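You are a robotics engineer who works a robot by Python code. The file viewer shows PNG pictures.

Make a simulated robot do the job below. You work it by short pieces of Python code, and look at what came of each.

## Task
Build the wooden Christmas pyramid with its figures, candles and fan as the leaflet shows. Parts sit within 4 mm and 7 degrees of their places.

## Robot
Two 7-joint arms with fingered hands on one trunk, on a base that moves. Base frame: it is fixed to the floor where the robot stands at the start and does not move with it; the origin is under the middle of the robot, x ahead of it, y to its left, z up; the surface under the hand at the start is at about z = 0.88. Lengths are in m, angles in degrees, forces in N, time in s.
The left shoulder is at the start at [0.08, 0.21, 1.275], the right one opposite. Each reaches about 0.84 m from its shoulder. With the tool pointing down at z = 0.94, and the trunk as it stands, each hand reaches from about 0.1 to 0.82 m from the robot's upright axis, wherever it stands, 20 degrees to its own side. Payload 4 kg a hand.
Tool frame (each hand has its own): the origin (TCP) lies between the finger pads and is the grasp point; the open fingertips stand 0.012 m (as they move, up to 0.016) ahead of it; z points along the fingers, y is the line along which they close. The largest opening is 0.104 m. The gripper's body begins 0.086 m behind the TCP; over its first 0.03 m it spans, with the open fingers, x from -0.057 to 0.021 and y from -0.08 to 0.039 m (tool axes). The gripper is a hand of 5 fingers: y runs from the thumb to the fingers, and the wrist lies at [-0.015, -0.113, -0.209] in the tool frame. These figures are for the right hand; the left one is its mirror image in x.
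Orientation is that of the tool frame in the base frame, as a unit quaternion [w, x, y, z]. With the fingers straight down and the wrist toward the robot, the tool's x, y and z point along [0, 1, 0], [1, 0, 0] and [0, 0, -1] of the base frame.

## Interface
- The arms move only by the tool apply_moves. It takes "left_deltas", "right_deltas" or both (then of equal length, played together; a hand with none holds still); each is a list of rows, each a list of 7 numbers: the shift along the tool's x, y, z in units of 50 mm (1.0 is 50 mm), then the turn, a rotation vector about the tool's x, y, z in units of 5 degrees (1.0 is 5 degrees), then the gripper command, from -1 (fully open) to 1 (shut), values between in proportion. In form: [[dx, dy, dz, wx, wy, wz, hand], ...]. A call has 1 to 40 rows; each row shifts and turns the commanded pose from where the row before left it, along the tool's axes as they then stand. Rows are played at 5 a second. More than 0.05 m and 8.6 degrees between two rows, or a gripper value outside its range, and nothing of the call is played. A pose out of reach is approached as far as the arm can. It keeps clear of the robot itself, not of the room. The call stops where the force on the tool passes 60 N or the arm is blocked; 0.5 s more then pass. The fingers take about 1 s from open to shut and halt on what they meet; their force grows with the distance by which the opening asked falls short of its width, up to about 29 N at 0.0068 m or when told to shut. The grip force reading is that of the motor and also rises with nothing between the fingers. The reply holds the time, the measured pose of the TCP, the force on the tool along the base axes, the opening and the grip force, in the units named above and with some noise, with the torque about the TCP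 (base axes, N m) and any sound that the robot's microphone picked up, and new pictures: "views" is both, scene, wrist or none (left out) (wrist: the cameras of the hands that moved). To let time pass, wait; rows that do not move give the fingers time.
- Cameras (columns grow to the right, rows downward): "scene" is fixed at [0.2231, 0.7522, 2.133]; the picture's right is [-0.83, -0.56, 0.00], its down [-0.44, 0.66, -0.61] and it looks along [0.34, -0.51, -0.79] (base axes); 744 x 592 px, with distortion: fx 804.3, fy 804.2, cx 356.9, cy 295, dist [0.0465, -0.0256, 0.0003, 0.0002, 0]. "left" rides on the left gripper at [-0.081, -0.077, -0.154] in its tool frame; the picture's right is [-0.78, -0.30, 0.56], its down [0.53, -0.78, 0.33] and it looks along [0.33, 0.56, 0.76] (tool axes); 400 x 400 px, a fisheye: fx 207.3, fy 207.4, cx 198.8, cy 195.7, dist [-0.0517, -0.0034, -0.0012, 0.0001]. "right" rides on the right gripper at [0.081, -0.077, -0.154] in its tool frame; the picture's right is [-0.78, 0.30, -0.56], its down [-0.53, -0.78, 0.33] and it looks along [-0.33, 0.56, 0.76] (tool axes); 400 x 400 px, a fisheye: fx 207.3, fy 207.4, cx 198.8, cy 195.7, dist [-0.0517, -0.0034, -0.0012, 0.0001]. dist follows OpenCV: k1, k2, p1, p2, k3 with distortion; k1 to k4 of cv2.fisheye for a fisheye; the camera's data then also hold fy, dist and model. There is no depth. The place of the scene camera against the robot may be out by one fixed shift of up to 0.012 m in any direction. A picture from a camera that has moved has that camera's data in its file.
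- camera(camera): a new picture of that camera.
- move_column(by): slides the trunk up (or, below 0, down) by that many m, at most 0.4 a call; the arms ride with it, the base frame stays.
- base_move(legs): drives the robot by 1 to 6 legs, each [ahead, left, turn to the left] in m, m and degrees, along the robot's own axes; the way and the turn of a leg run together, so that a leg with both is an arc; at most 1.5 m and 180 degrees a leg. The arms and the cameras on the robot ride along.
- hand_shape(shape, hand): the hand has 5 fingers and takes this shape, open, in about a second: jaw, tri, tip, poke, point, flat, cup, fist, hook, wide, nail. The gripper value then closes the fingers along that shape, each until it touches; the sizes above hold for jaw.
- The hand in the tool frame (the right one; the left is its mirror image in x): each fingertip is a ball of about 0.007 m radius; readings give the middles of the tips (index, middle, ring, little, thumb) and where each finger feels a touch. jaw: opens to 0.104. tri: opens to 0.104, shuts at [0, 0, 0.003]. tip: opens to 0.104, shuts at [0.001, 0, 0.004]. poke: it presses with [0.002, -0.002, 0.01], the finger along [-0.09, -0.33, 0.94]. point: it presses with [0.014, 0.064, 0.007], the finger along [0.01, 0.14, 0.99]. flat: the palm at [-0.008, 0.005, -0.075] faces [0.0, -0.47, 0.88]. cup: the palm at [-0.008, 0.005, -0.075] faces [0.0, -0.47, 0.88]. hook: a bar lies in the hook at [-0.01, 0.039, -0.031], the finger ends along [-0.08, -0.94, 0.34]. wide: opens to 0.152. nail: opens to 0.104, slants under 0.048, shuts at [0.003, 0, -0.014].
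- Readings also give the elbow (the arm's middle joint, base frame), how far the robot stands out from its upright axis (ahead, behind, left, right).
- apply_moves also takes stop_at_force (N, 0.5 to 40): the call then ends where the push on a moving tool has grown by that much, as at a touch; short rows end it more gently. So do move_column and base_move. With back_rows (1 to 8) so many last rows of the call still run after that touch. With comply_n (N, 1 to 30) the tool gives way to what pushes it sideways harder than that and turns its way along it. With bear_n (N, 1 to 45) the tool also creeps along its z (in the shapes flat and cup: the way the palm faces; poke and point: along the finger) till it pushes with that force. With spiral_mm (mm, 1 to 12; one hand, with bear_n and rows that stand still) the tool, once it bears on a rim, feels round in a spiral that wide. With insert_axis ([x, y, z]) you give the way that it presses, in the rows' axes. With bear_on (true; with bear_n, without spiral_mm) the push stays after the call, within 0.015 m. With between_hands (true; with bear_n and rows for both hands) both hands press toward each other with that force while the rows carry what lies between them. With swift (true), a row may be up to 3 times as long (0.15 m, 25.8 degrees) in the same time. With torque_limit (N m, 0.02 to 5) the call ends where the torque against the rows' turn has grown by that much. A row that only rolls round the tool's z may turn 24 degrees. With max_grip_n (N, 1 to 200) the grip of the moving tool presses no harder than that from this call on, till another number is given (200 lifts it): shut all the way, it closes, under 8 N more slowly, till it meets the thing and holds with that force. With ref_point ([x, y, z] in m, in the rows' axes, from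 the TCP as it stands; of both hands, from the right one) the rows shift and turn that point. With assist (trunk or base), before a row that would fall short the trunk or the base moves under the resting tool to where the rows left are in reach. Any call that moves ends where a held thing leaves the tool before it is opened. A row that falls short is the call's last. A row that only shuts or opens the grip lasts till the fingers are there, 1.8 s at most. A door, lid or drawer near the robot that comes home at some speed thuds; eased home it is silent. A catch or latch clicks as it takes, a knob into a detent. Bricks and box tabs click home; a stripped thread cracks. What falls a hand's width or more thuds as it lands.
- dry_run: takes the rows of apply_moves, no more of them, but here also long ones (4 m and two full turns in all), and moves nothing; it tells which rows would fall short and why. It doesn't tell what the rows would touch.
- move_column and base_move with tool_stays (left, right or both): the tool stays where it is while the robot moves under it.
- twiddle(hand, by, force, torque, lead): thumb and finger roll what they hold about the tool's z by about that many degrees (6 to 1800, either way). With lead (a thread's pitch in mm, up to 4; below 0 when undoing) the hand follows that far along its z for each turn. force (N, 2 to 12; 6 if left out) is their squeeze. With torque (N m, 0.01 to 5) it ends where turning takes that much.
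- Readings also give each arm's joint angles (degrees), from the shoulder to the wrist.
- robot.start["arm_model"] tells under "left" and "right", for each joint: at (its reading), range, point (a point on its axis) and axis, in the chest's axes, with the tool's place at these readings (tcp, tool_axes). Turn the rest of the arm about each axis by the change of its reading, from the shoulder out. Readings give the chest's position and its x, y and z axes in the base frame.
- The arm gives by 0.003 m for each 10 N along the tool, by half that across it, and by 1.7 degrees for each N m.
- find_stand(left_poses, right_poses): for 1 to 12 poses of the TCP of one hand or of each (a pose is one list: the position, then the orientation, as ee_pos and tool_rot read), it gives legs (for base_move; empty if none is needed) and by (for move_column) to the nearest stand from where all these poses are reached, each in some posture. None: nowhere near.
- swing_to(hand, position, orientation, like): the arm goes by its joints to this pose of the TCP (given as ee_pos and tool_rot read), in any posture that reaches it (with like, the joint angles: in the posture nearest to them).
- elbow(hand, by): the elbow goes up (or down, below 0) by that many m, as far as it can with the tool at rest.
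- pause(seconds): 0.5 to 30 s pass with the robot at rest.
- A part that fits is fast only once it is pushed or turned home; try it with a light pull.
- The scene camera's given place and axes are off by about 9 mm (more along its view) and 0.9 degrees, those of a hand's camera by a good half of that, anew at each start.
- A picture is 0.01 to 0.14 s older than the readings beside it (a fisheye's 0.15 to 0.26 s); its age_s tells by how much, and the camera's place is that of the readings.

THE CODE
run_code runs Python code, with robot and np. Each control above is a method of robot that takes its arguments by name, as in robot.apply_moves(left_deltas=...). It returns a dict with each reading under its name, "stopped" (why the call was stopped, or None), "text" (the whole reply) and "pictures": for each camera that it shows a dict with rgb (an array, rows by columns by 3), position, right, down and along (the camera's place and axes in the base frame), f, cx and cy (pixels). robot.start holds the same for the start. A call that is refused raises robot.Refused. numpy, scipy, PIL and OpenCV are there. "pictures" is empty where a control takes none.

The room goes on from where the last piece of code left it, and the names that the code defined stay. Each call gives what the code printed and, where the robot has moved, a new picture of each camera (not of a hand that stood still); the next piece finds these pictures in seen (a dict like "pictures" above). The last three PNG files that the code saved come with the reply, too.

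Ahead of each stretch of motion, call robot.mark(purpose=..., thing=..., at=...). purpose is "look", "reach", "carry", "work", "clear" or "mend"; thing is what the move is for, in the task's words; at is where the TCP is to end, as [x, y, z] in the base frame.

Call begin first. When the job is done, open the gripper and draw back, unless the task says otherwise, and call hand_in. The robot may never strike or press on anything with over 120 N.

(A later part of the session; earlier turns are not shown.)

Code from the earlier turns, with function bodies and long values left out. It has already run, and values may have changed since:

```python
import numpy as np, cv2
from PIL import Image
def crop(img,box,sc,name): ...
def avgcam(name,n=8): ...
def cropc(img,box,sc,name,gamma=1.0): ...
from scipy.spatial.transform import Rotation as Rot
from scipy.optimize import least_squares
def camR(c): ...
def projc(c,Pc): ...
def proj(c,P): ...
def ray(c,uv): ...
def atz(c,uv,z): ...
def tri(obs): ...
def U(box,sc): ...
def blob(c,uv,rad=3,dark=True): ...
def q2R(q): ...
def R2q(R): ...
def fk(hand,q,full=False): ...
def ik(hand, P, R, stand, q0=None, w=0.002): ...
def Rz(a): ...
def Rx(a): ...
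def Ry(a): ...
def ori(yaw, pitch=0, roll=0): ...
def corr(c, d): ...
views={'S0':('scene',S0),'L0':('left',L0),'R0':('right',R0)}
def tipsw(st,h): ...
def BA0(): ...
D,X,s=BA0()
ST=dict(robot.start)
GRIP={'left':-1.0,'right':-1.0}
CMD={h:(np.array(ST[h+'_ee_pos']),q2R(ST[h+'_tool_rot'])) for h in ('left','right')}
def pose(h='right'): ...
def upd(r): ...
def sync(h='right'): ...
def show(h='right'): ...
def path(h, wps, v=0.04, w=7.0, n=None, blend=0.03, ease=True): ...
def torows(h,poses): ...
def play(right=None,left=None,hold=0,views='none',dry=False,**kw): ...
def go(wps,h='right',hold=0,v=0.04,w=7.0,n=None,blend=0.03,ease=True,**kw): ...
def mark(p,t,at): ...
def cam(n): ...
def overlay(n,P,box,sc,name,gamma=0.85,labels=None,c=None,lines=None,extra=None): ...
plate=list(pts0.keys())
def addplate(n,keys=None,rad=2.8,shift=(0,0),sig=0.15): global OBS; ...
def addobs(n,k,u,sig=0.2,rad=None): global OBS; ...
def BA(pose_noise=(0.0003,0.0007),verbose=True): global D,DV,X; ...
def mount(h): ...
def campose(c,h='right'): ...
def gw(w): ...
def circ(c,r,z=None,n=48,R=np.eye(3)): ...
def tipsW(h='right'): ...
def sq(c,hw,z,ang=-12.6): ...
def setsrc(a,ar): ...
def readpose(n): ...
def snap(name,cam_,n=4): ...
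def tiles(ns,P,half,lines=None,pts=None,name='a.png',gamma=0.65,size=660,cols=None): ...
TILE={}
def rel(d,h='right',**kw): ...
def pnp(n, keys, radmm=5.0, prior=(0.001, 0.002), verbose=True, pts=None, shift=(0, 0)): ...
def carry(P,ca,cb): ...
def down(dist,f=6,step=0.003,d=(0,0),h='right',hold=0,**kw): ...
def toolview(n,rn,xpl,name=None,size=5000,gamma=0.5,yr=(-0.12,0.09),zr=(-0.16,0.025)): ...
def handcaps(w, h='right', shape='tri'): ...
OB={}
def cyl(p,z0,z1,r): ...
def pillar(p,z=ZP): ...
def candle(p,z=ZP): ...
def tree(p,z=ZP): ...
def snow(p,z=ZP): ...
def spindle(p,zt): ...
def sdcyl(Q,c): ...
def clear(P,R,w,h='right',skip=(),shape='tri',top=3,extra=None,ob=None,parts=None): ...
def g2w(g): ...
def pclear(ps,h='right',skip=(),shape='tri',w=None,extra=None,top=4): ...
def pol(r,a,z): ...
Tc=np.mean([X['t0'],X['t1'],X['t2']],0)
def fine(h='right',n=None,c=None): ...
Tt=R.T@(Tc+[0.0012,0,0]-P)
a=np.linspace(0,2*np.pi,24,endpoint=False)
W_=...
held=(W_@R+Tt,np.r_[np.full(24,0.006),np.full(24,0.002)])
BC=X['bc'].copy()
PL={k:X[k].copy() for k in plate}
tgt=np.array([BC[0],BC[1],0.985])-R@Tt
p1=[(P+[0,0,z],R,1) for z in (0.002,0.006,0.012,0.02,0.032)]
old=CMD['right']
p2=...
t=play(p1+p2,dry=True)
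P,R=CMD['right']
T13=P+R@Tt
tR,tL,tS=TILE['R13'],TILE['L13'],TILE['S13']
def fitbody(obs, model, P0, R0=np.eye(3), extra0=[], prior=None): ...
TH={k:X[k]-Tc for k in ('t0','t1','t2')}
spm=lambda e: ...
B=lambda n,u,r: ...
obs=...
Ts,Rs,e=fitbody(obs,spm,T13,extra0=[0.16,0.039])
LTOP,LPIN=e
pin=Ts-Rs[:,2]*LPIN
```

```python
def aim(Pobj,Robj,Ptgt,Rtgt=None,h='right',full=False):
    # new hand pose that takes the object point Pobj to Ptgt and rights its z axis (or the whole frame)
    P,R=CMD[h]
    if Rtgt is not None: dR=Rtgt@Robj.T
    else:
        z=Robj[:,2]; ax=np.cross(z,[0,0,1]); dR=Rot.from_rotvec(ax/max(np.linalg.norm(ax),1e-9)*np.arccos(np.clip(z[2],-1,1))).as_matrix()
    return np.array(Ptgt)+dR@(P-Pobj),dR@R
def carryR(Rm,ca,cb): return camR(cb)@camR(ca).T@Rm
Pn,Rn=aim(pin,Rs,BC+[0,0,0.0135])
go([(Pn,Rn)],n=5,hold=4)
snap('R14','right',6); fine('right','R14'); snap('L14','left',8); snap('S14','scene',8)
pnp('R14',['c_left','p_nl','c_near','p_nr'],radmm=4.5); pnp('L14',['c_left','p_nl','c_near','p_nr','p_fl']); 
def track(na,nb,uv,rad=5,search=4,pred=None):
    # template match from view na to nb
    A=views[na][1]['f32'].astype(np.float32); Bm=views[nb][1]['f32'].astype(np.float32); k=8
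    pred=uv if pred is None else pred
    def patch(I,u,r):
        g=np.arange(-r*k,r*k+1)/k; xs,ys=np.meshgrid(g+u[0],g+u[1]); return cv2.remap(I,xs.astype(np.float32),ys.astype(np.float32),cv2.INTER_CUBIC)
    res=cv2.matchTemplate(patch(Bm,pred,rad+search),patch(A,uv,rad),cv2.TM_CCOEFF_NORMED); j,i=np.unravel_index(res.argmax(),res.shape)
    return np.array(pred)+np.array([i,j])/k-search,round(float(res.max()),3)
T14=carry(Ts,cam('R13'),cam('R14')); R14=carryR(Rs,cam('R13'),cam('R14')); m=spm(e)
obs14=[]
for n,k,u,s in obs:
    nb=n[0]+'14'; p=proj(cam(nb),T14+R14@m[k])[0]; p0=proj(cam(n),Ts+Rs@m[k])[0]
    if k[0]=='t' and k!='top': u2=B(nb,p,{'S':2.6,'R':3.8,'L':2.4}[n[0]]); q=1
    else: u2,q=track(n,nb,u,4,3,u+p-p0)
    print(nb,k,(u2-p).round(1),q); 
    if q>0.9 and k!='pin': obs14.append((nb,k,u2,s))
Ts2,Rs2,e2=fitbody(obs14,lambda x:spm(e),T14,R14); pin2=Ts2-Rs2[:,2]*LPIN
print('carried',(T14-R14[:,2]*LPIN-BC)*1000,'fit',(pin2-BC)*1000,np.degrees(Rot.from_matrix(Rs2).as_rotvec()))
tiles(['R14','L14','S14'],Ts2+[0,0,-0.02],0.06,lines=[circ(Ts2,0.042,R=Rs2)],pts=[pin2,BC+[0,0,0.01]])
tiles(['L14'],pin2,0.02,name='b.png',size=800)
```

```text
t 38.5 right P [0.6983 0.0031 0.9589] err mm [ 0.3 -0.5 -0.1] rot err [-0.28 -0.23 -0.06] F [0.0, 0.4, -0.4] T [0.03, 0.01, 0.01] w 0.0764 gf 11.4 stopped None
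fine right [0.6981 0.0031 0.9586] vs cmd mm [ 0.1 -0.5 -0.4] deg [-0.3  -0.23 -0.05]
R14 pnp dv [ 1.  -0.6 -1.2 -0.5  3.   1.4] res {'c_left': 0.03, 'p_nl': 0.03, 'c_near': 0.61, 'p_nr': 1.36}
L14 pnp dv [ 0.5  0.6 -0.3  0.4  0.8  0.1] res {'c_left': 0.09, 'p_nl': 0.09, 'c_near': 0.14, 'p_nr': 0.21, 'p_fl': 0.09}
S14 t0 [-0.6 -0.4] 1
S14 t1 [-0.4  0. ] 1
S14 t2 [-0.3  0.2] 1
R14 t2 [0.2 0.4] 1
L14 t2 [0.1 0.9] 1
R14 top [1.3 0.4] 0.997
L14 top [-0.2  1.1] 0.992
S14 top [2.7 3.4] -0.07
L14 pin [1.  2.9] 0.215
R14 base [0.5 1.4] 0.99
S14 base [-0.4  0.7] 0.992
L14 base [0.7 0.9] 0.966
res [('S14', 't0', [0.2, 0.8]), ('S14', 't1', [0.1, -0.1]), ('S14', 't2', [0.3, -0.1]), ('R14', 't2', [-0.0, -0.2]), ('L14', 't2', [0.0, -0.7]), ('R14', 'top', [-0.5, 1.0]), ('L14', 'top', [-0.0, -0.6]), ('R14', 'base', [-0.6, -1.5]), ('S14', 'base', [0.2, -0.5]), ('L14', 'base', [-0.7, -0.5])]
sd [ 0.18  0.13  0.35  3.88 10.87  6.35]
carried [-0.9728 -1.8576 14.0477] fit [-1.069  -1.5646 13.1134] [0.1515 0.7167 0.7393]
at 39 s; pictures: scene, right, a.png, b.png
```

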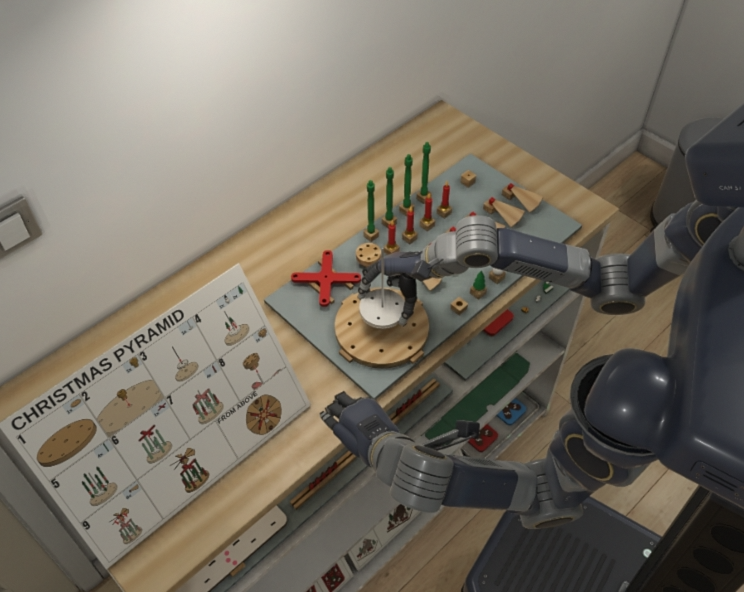

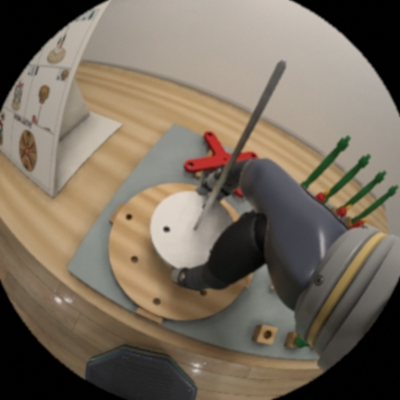

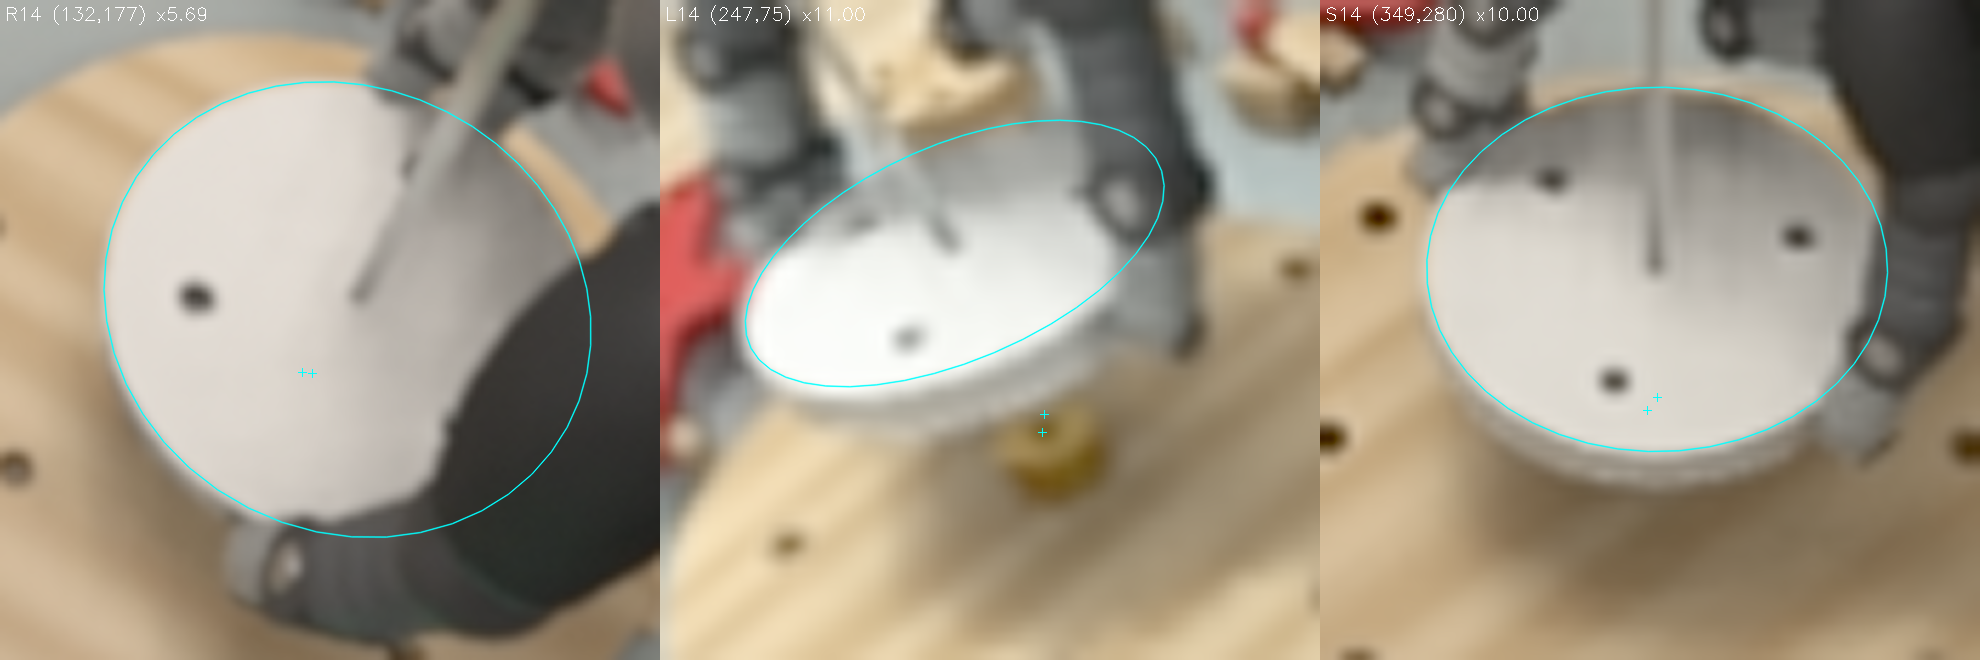

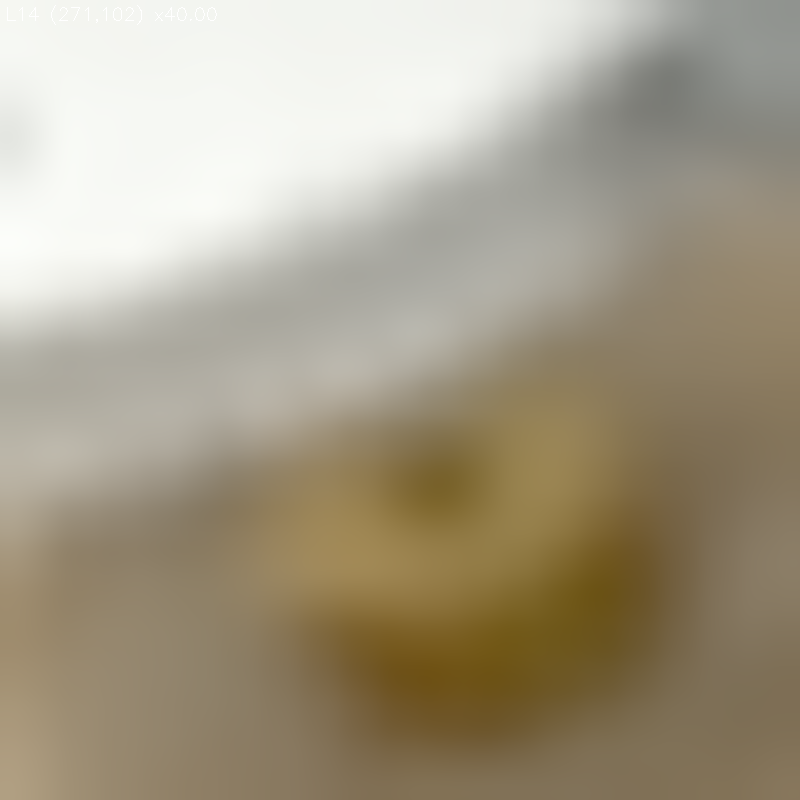

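```python
pnp('R14',['c_left','p_nl','c_near'],radmm=4.5)
T14=carry(Ts,cam('R13'),cam('R14')); R14=carryR(Rs,cam('R13'),cam('R14'))
obs14b=[o for o in obs14 if not(o[0]=='S14' and o[1]=='t0')]
Ts2,Rs2,e2=fitbody(obs14b,lambda x:spm(e),T14,R14); pin2=Ts2-Rs2[:,2]*LPIN
print('carried',(T14-R14[:,2]*LPIN-BC)*1000,'fit',(pin2-BC)*1000,np.degrees(Rot.from_matrix(Rs2).as_rotvec()))
# where is the bearing's hole itself?
ob_=[('R10',B('R10',proj(cam('R10'),BC+[0,0,0.01])[0],3.0)),('L10',B('L10',proj(cam('L10'),BC+[0,0,0.01])[0],2.2)),('L13',B('L13',proj(cam('L13'),BC+[0,0,0.01])[0],2.2))]
for n,u in ob_: print(n,(atz(cam(n),u,BC[2]+0.01)-BC)*1000)
```

```text
R14 pnp dv [ 0.8 -0.2  0.4  0.4  1.2  0.6] res {'c_left': 0.1, 'p_nl': 0.19, 'c_near': 0.06}
res [('S14', 't1', [-0.0, 0.2]), ('S14', 't2', [0.1, 0.2]), ('R14', 't2', [0.1, -0.1]), ('L14', 't2', [0.1, -0.2]), ('R14', 'top', [0.0, -0.1]), ('L14', 'top', [-0.0, 0.0]), ('R14', 'base', [-0.3, -1.2]), ('S14', 'base', [0.1, -0.2]), ('L14', 'base', [-0.5, -0.1])]
sd [ 0.2   0.15  0.27  3.51 10.26  7.91]
carried [-0.2711 -1.5546 12.4104] fit [-1.1513 -1.4973 11.9958] [0.1962 1.0883 0.5136]
R10 [-0.7387  0.0659 10.    ]
L10 [-5.2334  2.2614 10.    ]
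L13 [-1.5778  0.7139 10.    ]
at 39 s; pictures: none, as the robot has not moved
```

```python
P,R=CMD['right']; d=np.array([0.0005,0.0015,0]); z0=P[2]
ps=[(P+d,R,1),(P+d-[0,0,0.001],R,1)]+[(P+d-[0,0,z],R,1) for z in np.arange(0.003,0.0241,0.003)]
r=play(ps,stop_at_force=4); show(); print('down',z0-pose()[0][2],ST['right_fingertips'],ST.get('right_touch'))
snap('R15','right',4); fine('right','R15'); snap('L15','left',6); snap('S15','scene',6)
pnp('R15',['c_left','p_nl','c_near'],radmm=4.5); pnp('L15',['c_left','p_nl','c_near','p_nr'])
T15=carry(Ts2,cam('R14'),cam('R15')); R15=carryR(Rs2,cam('R14'),cam('R15'))
o15=[]
for n,k,u,s in obs14b:
    nb=n[0]+'15'; p=proj(cam(nb),T15+R15@m[k])[0]; p0=proj(cam(n),Ts2+Rs2@m[k])[0]
    u2,q=track(n,nb,u,4,5,u+p-p0); print(nb,k,(u2-p).round(1),q)
    if q>0.9: o15.append((nb,k,u2,s))
Ts3,Rs3,_=fitbody(o15,lambda x:spm(e),T15,R15); pin3=Ts3-Rs3[:,2]*LPIN
print('fit',(pin3-BC)*1000,np.degrees(Rot.from_matrix(Rs3).as_rotvec()),Ts3)
tiles(['R15','L15','S15'],Ts3+[0,0,-0.01],0.06,lines=[circ(Ts3,0.042,R=Rs3)])
```

```text
t 40.8 right P [0.6991 0.0042 0.9357] err mm [ 0.5 -0.4  1.1] rot err [ 0.1  -0.1   0.06] F [-1.2, 0.8, 2.6] T [0.04, 0.0, 0.0] w 0.0769 gf 11.9 stopped None
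down 0.02287112230589694 [[0.0091, 0.0465, 0.0044], [-0.0098, 0.0478, 0.0041], [-0.025, -0.0044, -0.065], [-0.0369, -0.0058, -0.0698], [0.0002, -0.0431, 0.0028]] [[0.0086, 0.0426, 0.003], [-0.007, 0.0425, 0.006], None, None, [0.0009, -0.0384, 0.0043]]
fine right [0.6996 0.0045 0.936 ] vs cmd mm [ 1.  -0.1  1.5] deg [ 0.13 -0.09  0.  ]
R15 pnp dv [ 0.8 -0.1 -0.4  0.4  0.4  0. ] res {'c_left': 0.1, 'p_nl': 0.18, 'c_near': 0.03}
L15 pnp dv [ 0.5  0.3  0.  -0.4  1.1 -0.3] res {'c_left': 0.06, 'p_nl': 0.02, 'c_near': 0.11, 'p_nr': 0.15}
S15 t1 [0. 0.] 0.983
S15 t2 [-0.1  0.3] 0.997
R15 t2 [-0.2  0.2] 0.996
L15 t2 [-0.3  0.2] 0.98
R15 top [ 0.5 -0.3] 0.996
L15 top [-0.1  0.2] 0.988
R15 base [-0.1  0.9] 0.996
S15 base [-0.2  0.4] 0.988
L15 base [ 0.4 -0. ] 0.974
res [('S15', 't1', [-0.0, 0.1]), ('S15', 't2', [0.2, -0.2]), ('R15', 't2', [-0.1, -0.1]), ('L15', 't2', [0.3, -0.2]), ('R15', 'top', [-0.2, 0.3]), ('L15', 'top', [-0.2, -0.1]), ('R15', 'base', [-0.2, -0.7]), ('S15', 'base', [0.2, -0.3]), ('L15', 'base', [-0.3, 0.2])]
sd [ 0.2   0.14  0.28  3.68 10.81  7.5 ]
fit [ -0.7775   0.6034 -10.0509] [0.6313 1.6195 0.6252] [0.7019 0.0063 0.9368]
at 41 s; pictures: scene, right, a.png
```

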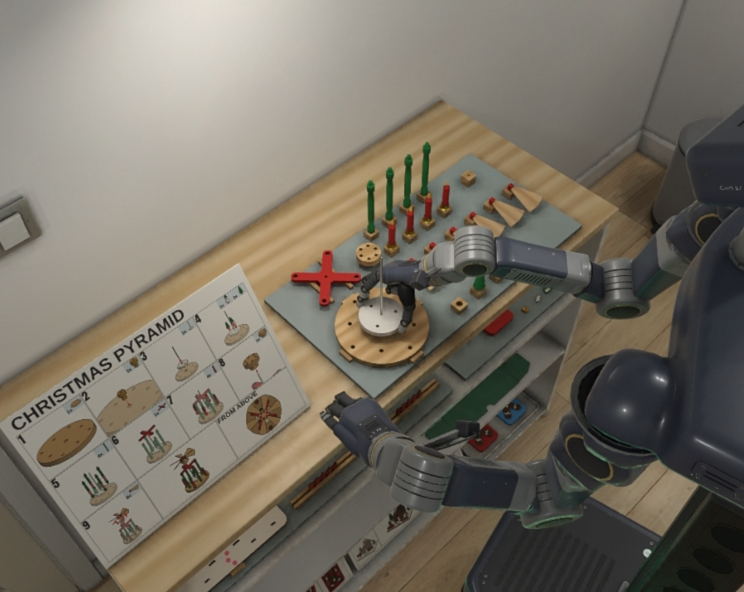

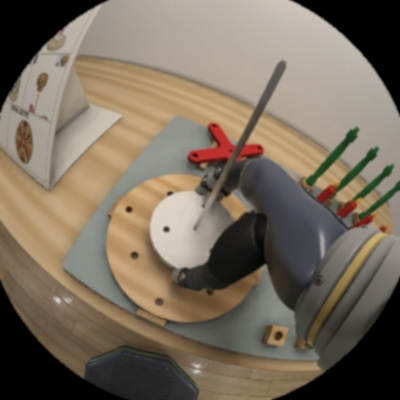

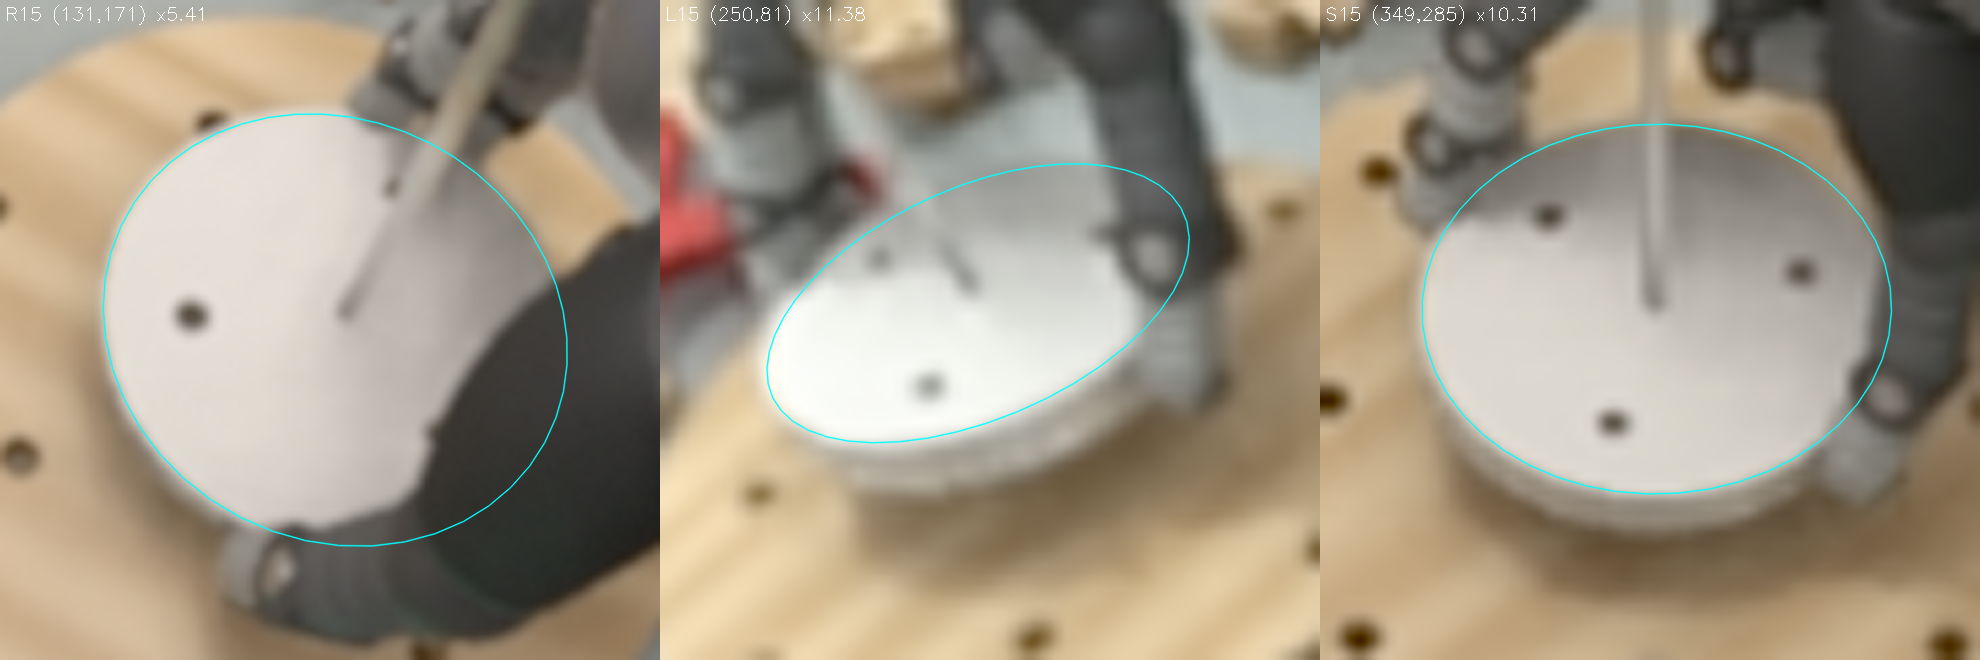

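```python
mark('work','spindle with turntable',CMD['right'][0]-[0,0,0.001])
r=down(0.005,f=5,step=0.0017); print(ST['right_fingertips'],ST.get('right_touch'))
snap('R16','right',4); snap('S16','scene',6)
for k in ('t1','t2'):
    u=[o[2] for o in o15 if o[0]=='S15' and o[1]==k][0]; print(k,track('S15','S16',u,4,3)[0]-u)
print(readpose('R16')[0])
```

```text
t 42.2 right P [0.6983 0.0045 0.9352] err mm [0. 0. 0.] rot err [0. 0. 0.] F [-1.0, -0.5, 1.1] T [0.02, 0.05, 0.0] w 0.0762 gf 12.2 stopped stopped in row 3 (right hand): the force on the tool changed by as much as was asked; the commanded pose now lies on the row's line, as far along as the tool got
went down mm 0.8 {}
[[0.0078, 0.0472, 0.0042], [-0.0093, 0.0471, 0.0044], [-0.025, -0.0044, -0.065], [-0.0369, -0.0058, -0.0698], [0.0004, -0.0444, 0.0035]] [[0.0085, 0.0427, 0.0024], [-0.0074, 0.043, 0.0051], None, None, [0.0013, -0.0382, 0.0028]]
t1 [0.125 0.125]
t2 [ 0.125 -0.375]
[0.6989 0.0039 0.9354]
at 42 s; pictures: scene
```

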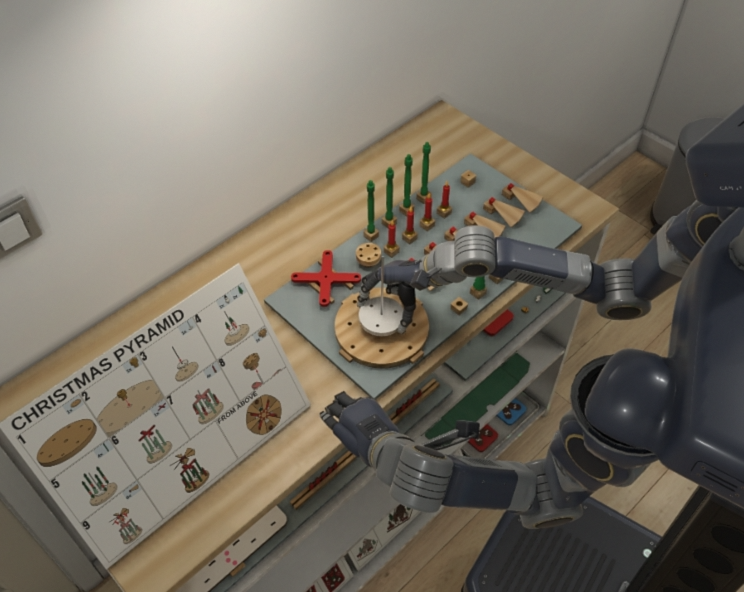

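```python
ZB=X['bearing'][2]-0.010
F1=X['tree1top'].copy(); F3=X['tree2top'].copy(); F2=(F1+F3)/2
print(F1,F2,F3,ZB)
def lathe(c,prof,P,R=np.eye(3)):
    # silhouette lines of a body of revolution, prof = [(r,z)]
    v=R.T@(c['position']-P); s=np.cross(v,[0,0,1]); s/=np.linalg.norm(s); pr=np.array(prof,float)
    t=np.linspace(0,len(pr)-1,len(pr)*4); r=np.interp(t,np.arange(len(pr)),pr[:,0]); z=np.interp(t,np.arange(len(pr)),pr[:,1])
    return [P+(np.outer(r*sg,s)+np.outer(z,[0,0,1]))@R.T for sg in (1,-1)]
def sideview(n,P,zr,hw=0.02,size=9000,gamma=0.6,R=np.eye(3),grid=0.01):
    c=cam(n); v=R.T@(c['position']-P); s=np.cross([0,0,1],v); s/=np.linalg.norm(s)
    xs=np.arange(-hw,hw,1/size); zs=np.arange(zr[1],zr[0],-1/size); A,Z=np.meshgrid(xs,zs)
    Q=P+(np.outer(A.ravel(),s)+np.outer(Z.ravel(),[0,0,1]))@R.T; uv=proj(c,Q).astype(np.float32)
    a=cv2.remap(c['f32'].astype(np.float32),uv[:,0].reshape(A.shape),uv[:,1].reshape(A.shape),cv2.INTER_CUBIC)
    a=(255*(np.clip(a,0,255)/255)**gamma).astype(np.uint8).copy()
    for x in np.arange(-0.05,0.051,grid):
        u=int(round((x+hw)*size)); a[::6,max(u,0):max(u+1,0)]=(0,255,255)
    for z in np.arange(np.ceil(zr[0]/grid)*grid,zr[1],grid):
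        v_=int(round((zr[1]-z)*size)); a[v_:v_+1,::6]=(0,255,255); cv2.putText(a,'%d'%round(z*1000),(2,v_-2),0,0.45,(255,0,0),1)
    cv2.putText(a,n,(40,16),0,0.6,(255,255,255),2)
    return a
for F,nm,vs in ((F1,'a.png',['S1','L2','L1','R0','L0']),(F2,'b.png',['S1','L2','L1','R3','R4']),(F3,'c.png',['S2','L2','R1','R3','R2'])):
    Image.fromarray(np.hstack([sideview(n,np.array([F[0],F[1],ZB]),(-0.02,0.06)) for n in vs])).save(nm)
```

```text
[ 0.5915 -0.1693  0.9573] [ 0.5793 -0.2229  0.9573] [ 0.5672 -0.2766  0.9573] 0.9065132933431782
at 42 s; pictures: a.png, b.png, c.png
```

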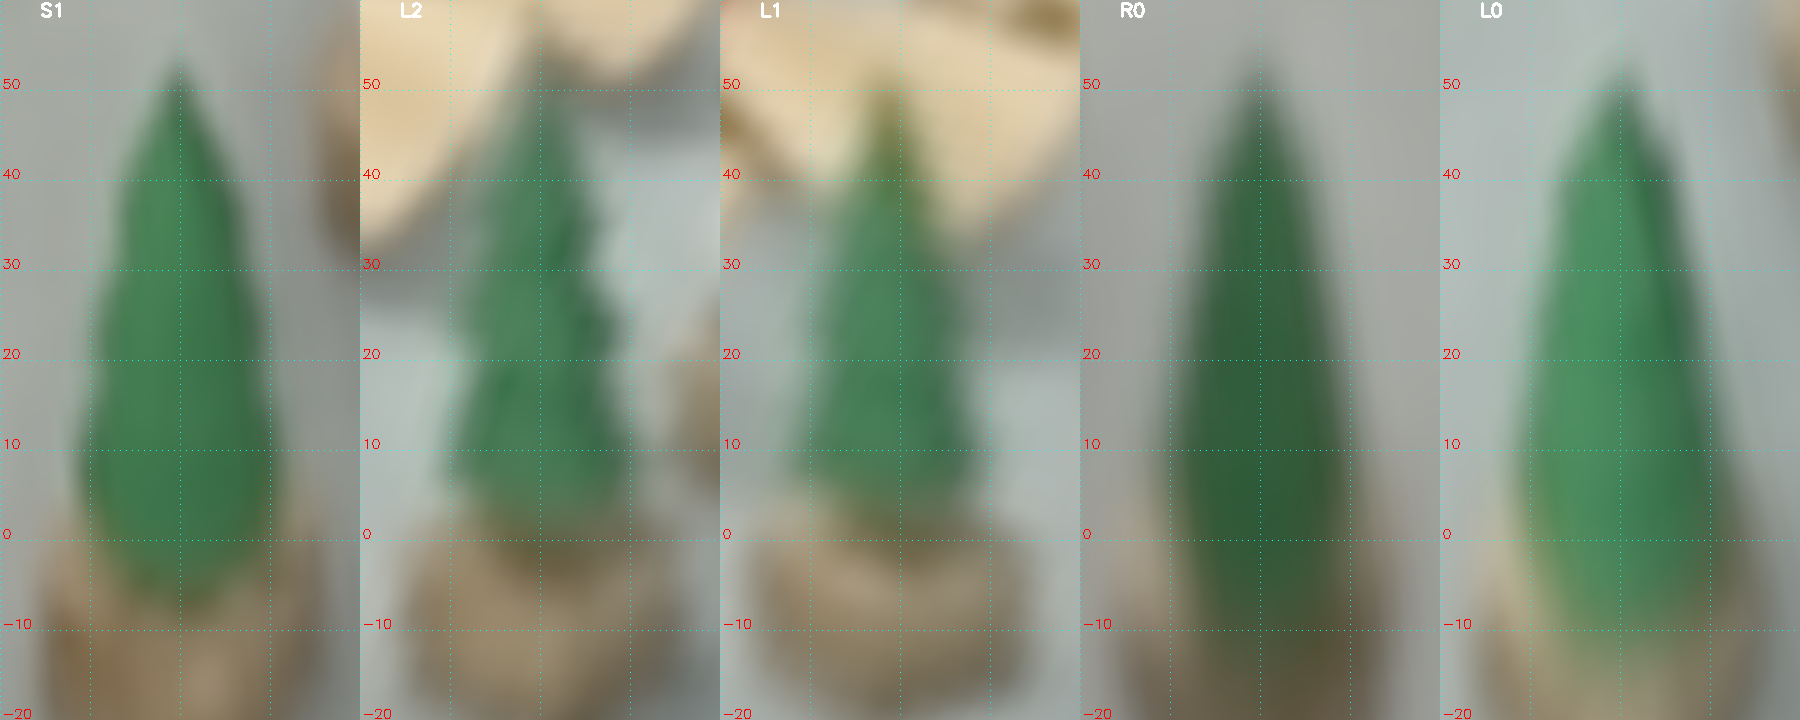

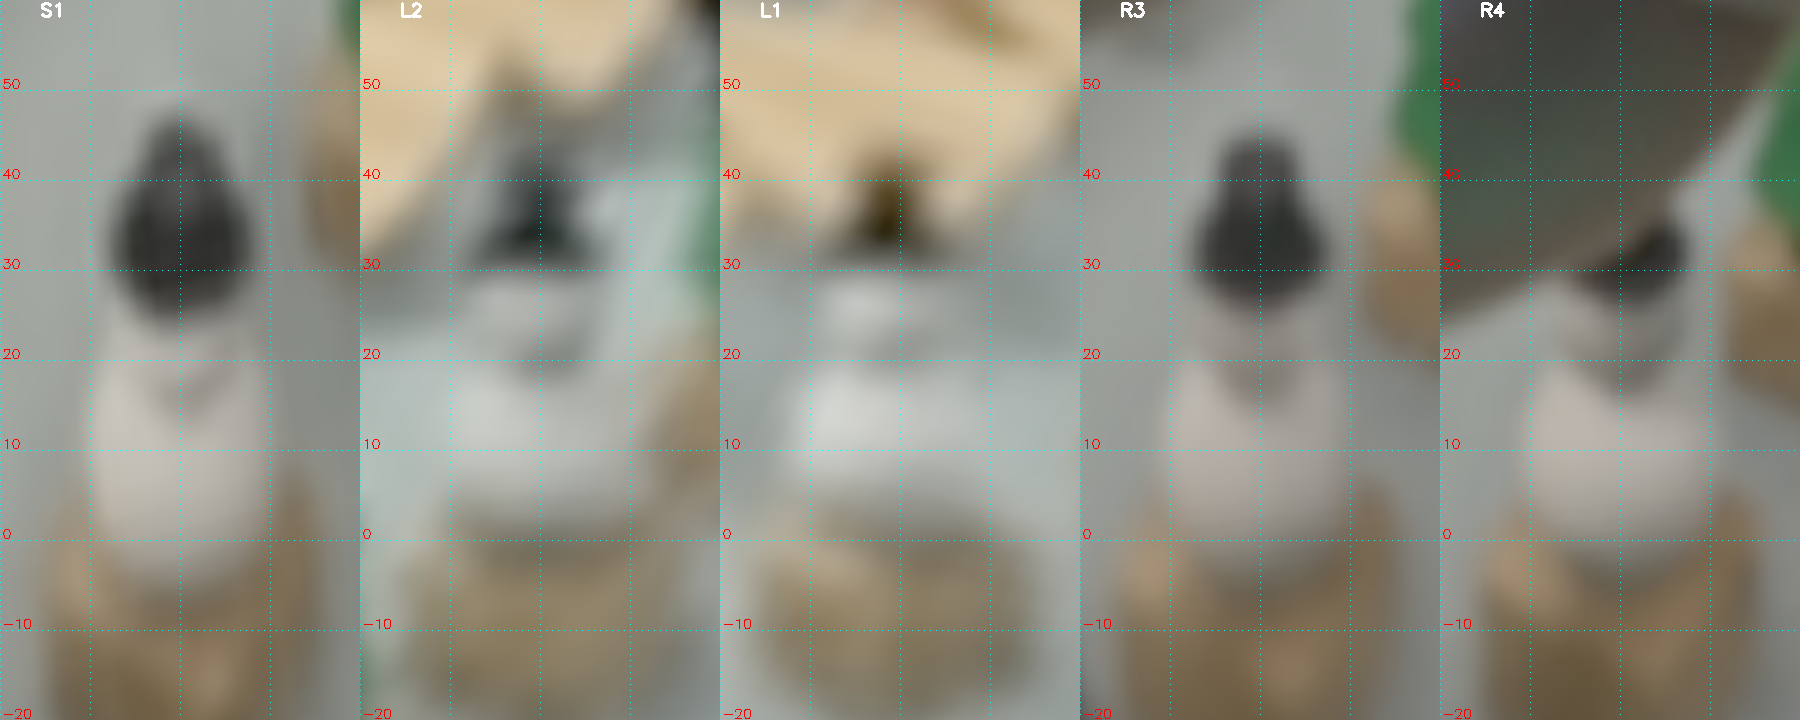

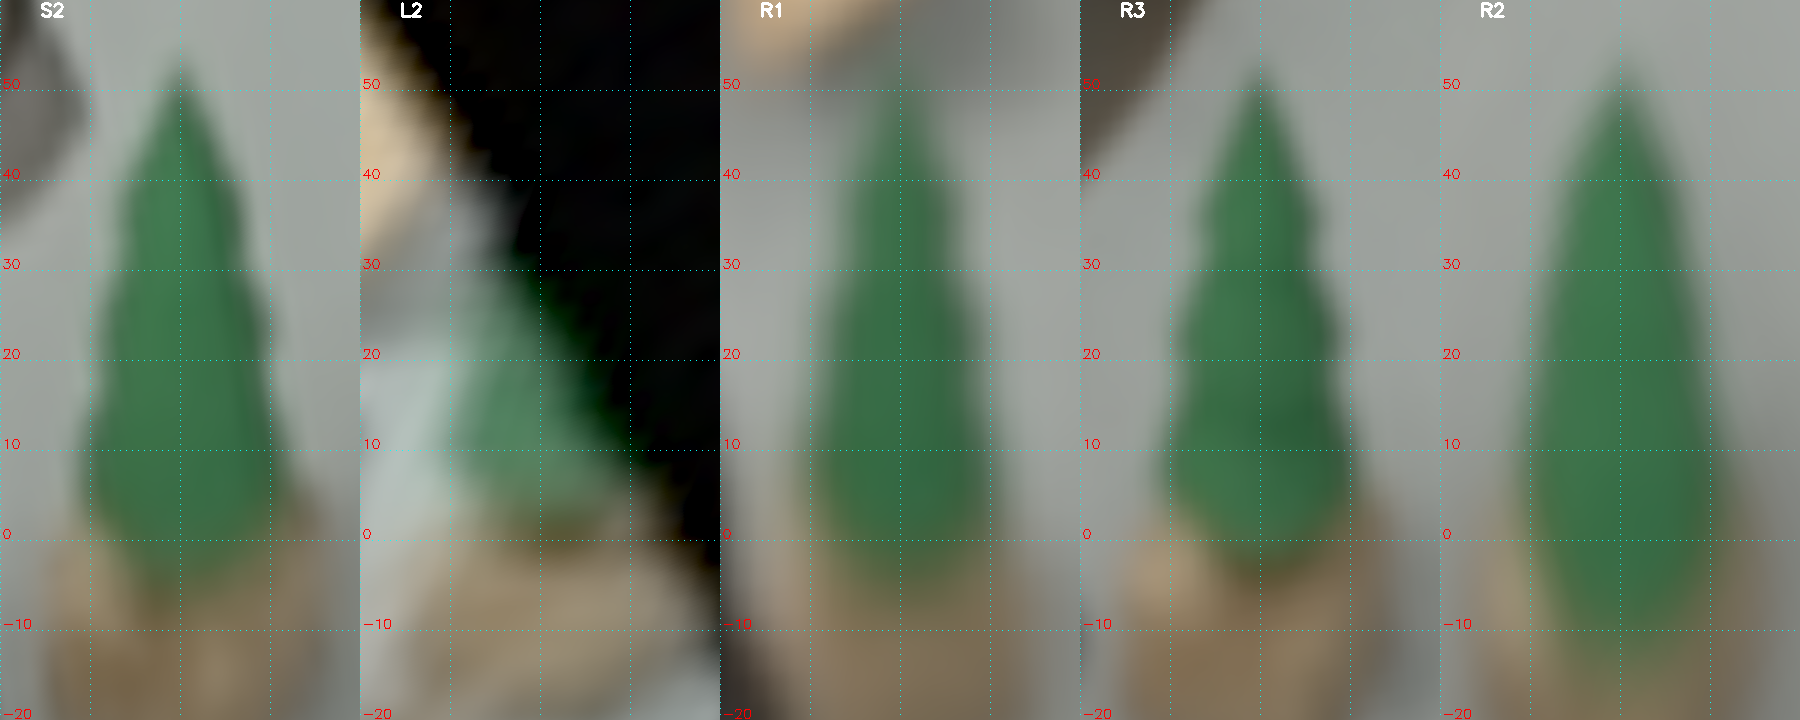

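```python
fine('right','R16'); P,R=CMD['right']
ZT=0.9366; OB['spindle']=spindle(BC,ZT)
OB['tree1']=tree(F1); OB['snow']=snow(F2); OB['tree2']=tree(F3)
GC=np.array([0.0005,0.002,0.0035])   # centre of a 3-finger hold in the tool frame
def grasp_pose(Pc,R,h='right'): return np.array(Pc)-R@(GC*[1 if h=='right' else -1,1,1])
Rt=ori(12,0,12); Pt=grasp_pose([F3[0],F3[1],ZB+0.015],Rt)
print(clear(Pt,Rt,0.04,top=4))
p1=[(P,R,-1)]*2
GRIP['right']=-1; 
p2=path('right',[(P+[0,-0.008,0.03],R,-1),(P+[-0.012,-0.09,0.085],R,-1),(Pt+[0.01,0.03,0.10],Rt,gw(0.045)),(Pt+[0,0,0.06],Rt,gw(0.042)),(Pt+[0,0,0.02],Rt,gw(0.042))],v=0.035,blend=0.025)
print(len(p2),pclear(p2)); GRIP['right']=1; t=play(p1+p2,dry=True); print(t)
```

```text
fine right [0.6989 0.0039 0.9354] vs cmd mm [ 0.6 -0.6  0.2] deg [-0.09  0.01 -0.05]
[(7.6, 'tree2', 'index'), (12.0, 'blade4', 'middle'), (20.1, 'blade3', 'index'), (23.3, 'table', 'middle')]
14 [(7.9, 'spindle', 'index', 0), (11.7, 'tree2', 'index', 13), (20.1, 'plate', 'thumb', 0), (22.1, 'blade4', 'middle', 13)]
every row is in reach
right fingertips at the last pose, as now bent (base frame): [[0.609, -0.259, 0.943], [0.612, -0.276, 0.939], [0.568, -0.315, 1.004], [0.57, -0.328, 1.006], [0.522, -0.286, 0.943]]
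at 42 s; pictures: scene
```

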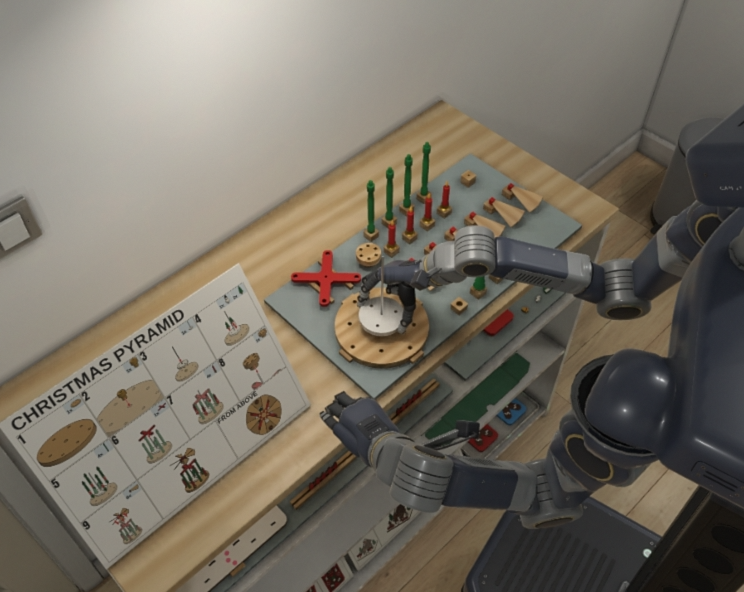

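```python
P,R=CMD['right']
mark('clear','spindle with turntable',P+[-0.003,-0.035,0.05])
GRIP['right']=-1; p2=path('right',[(P+[0,-0.006,0.022],R,-1),(P+[-0.003,-0.035,0.05],R,-1)],v=0.02,blend=0.02,ease=False); GRIP['right']=1
play([(P,R,-1)]*3+p2); show()
snap('S17','scene',4); snap('L17','left',4)
mark('reach','tree',Pt)
ps=path('right',[(P+[-0.015,-0.10,0.085],R,-1),(Pt+[0.01,0.03,0.10],Rt,gw(0.045)),(Pt+[0,0,0.06],Rt,gw(0.042)),(Pt+[0,0,0.02],Rt,gw(0.042))],v=0.04,blend=0.025)
print(pclear(ps)); play(ps,hold=3); show()
snap('R18','right',4); fine('right','R18'); snap('S18','scene',8); snap('L18','left',8)
TREE=[(0.004,0),(0.004,0.008),(0.011,0.008),(0.0065,0.022),(0.009,0.022),(0.0045,0.036),(0.0065,0.036),(0,0.052)]
b3=np.array([F3[0],F3[1],ZB])
tiles(['R18','S18'],b3+[0,0,0.025],0.05,lines=[circ(b3+[0,0,0.008],0.011)],pts=[b3+[0,0,0.052]]+list(tipsW()[[0,1,4]]),size=800)
Tq=np.array([BC[0],BC[1],ZT])
tiles(['L18','S18'],Tq+[0,0,0.06],0.11,lines=[circ(Tq,0.042),np.linspace(Tq,Tq+[0,0,0.161],9)],pts=[Tq+TH[k] for k in TH],size=900,name='b.png')
```

```text
t 44.9 right P [ 0.6947 -0.0312  0.9839] err mm [-1.2 -0.1 -1.5] rot err [-0.13  0.4   0.12] F [-0.6, 0.2, -0.4] T [0.0, 0.0, 0.01] w 0.1037 gf 0.0 stopped None
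[(11.7, 'tree2', 'index', 10), (22.1, 'blade4', 'middle', 10), (27.6, 'snow', 'index', 10), (29.1, 'blade3', 'middle', 10)]
t 47.8 right P [ 0.5657 -0.2774  0.9448] err mm [ 0.2  0.8 -0. ] rot err [-0.23  0.62 -0.26] F [-0.3, -0.3, -0.1] T [0.0, 0.01, -0.01] w 0.0422 gf 0.0 stopped None
fine right [ 0.5657 -0.2779  0.9457] vs cmd mm [0.2 0.2 0.8] deg [-0.21  0.59 -0.27]
at 48 s; pictures: scene, right, a.png, b.png
```

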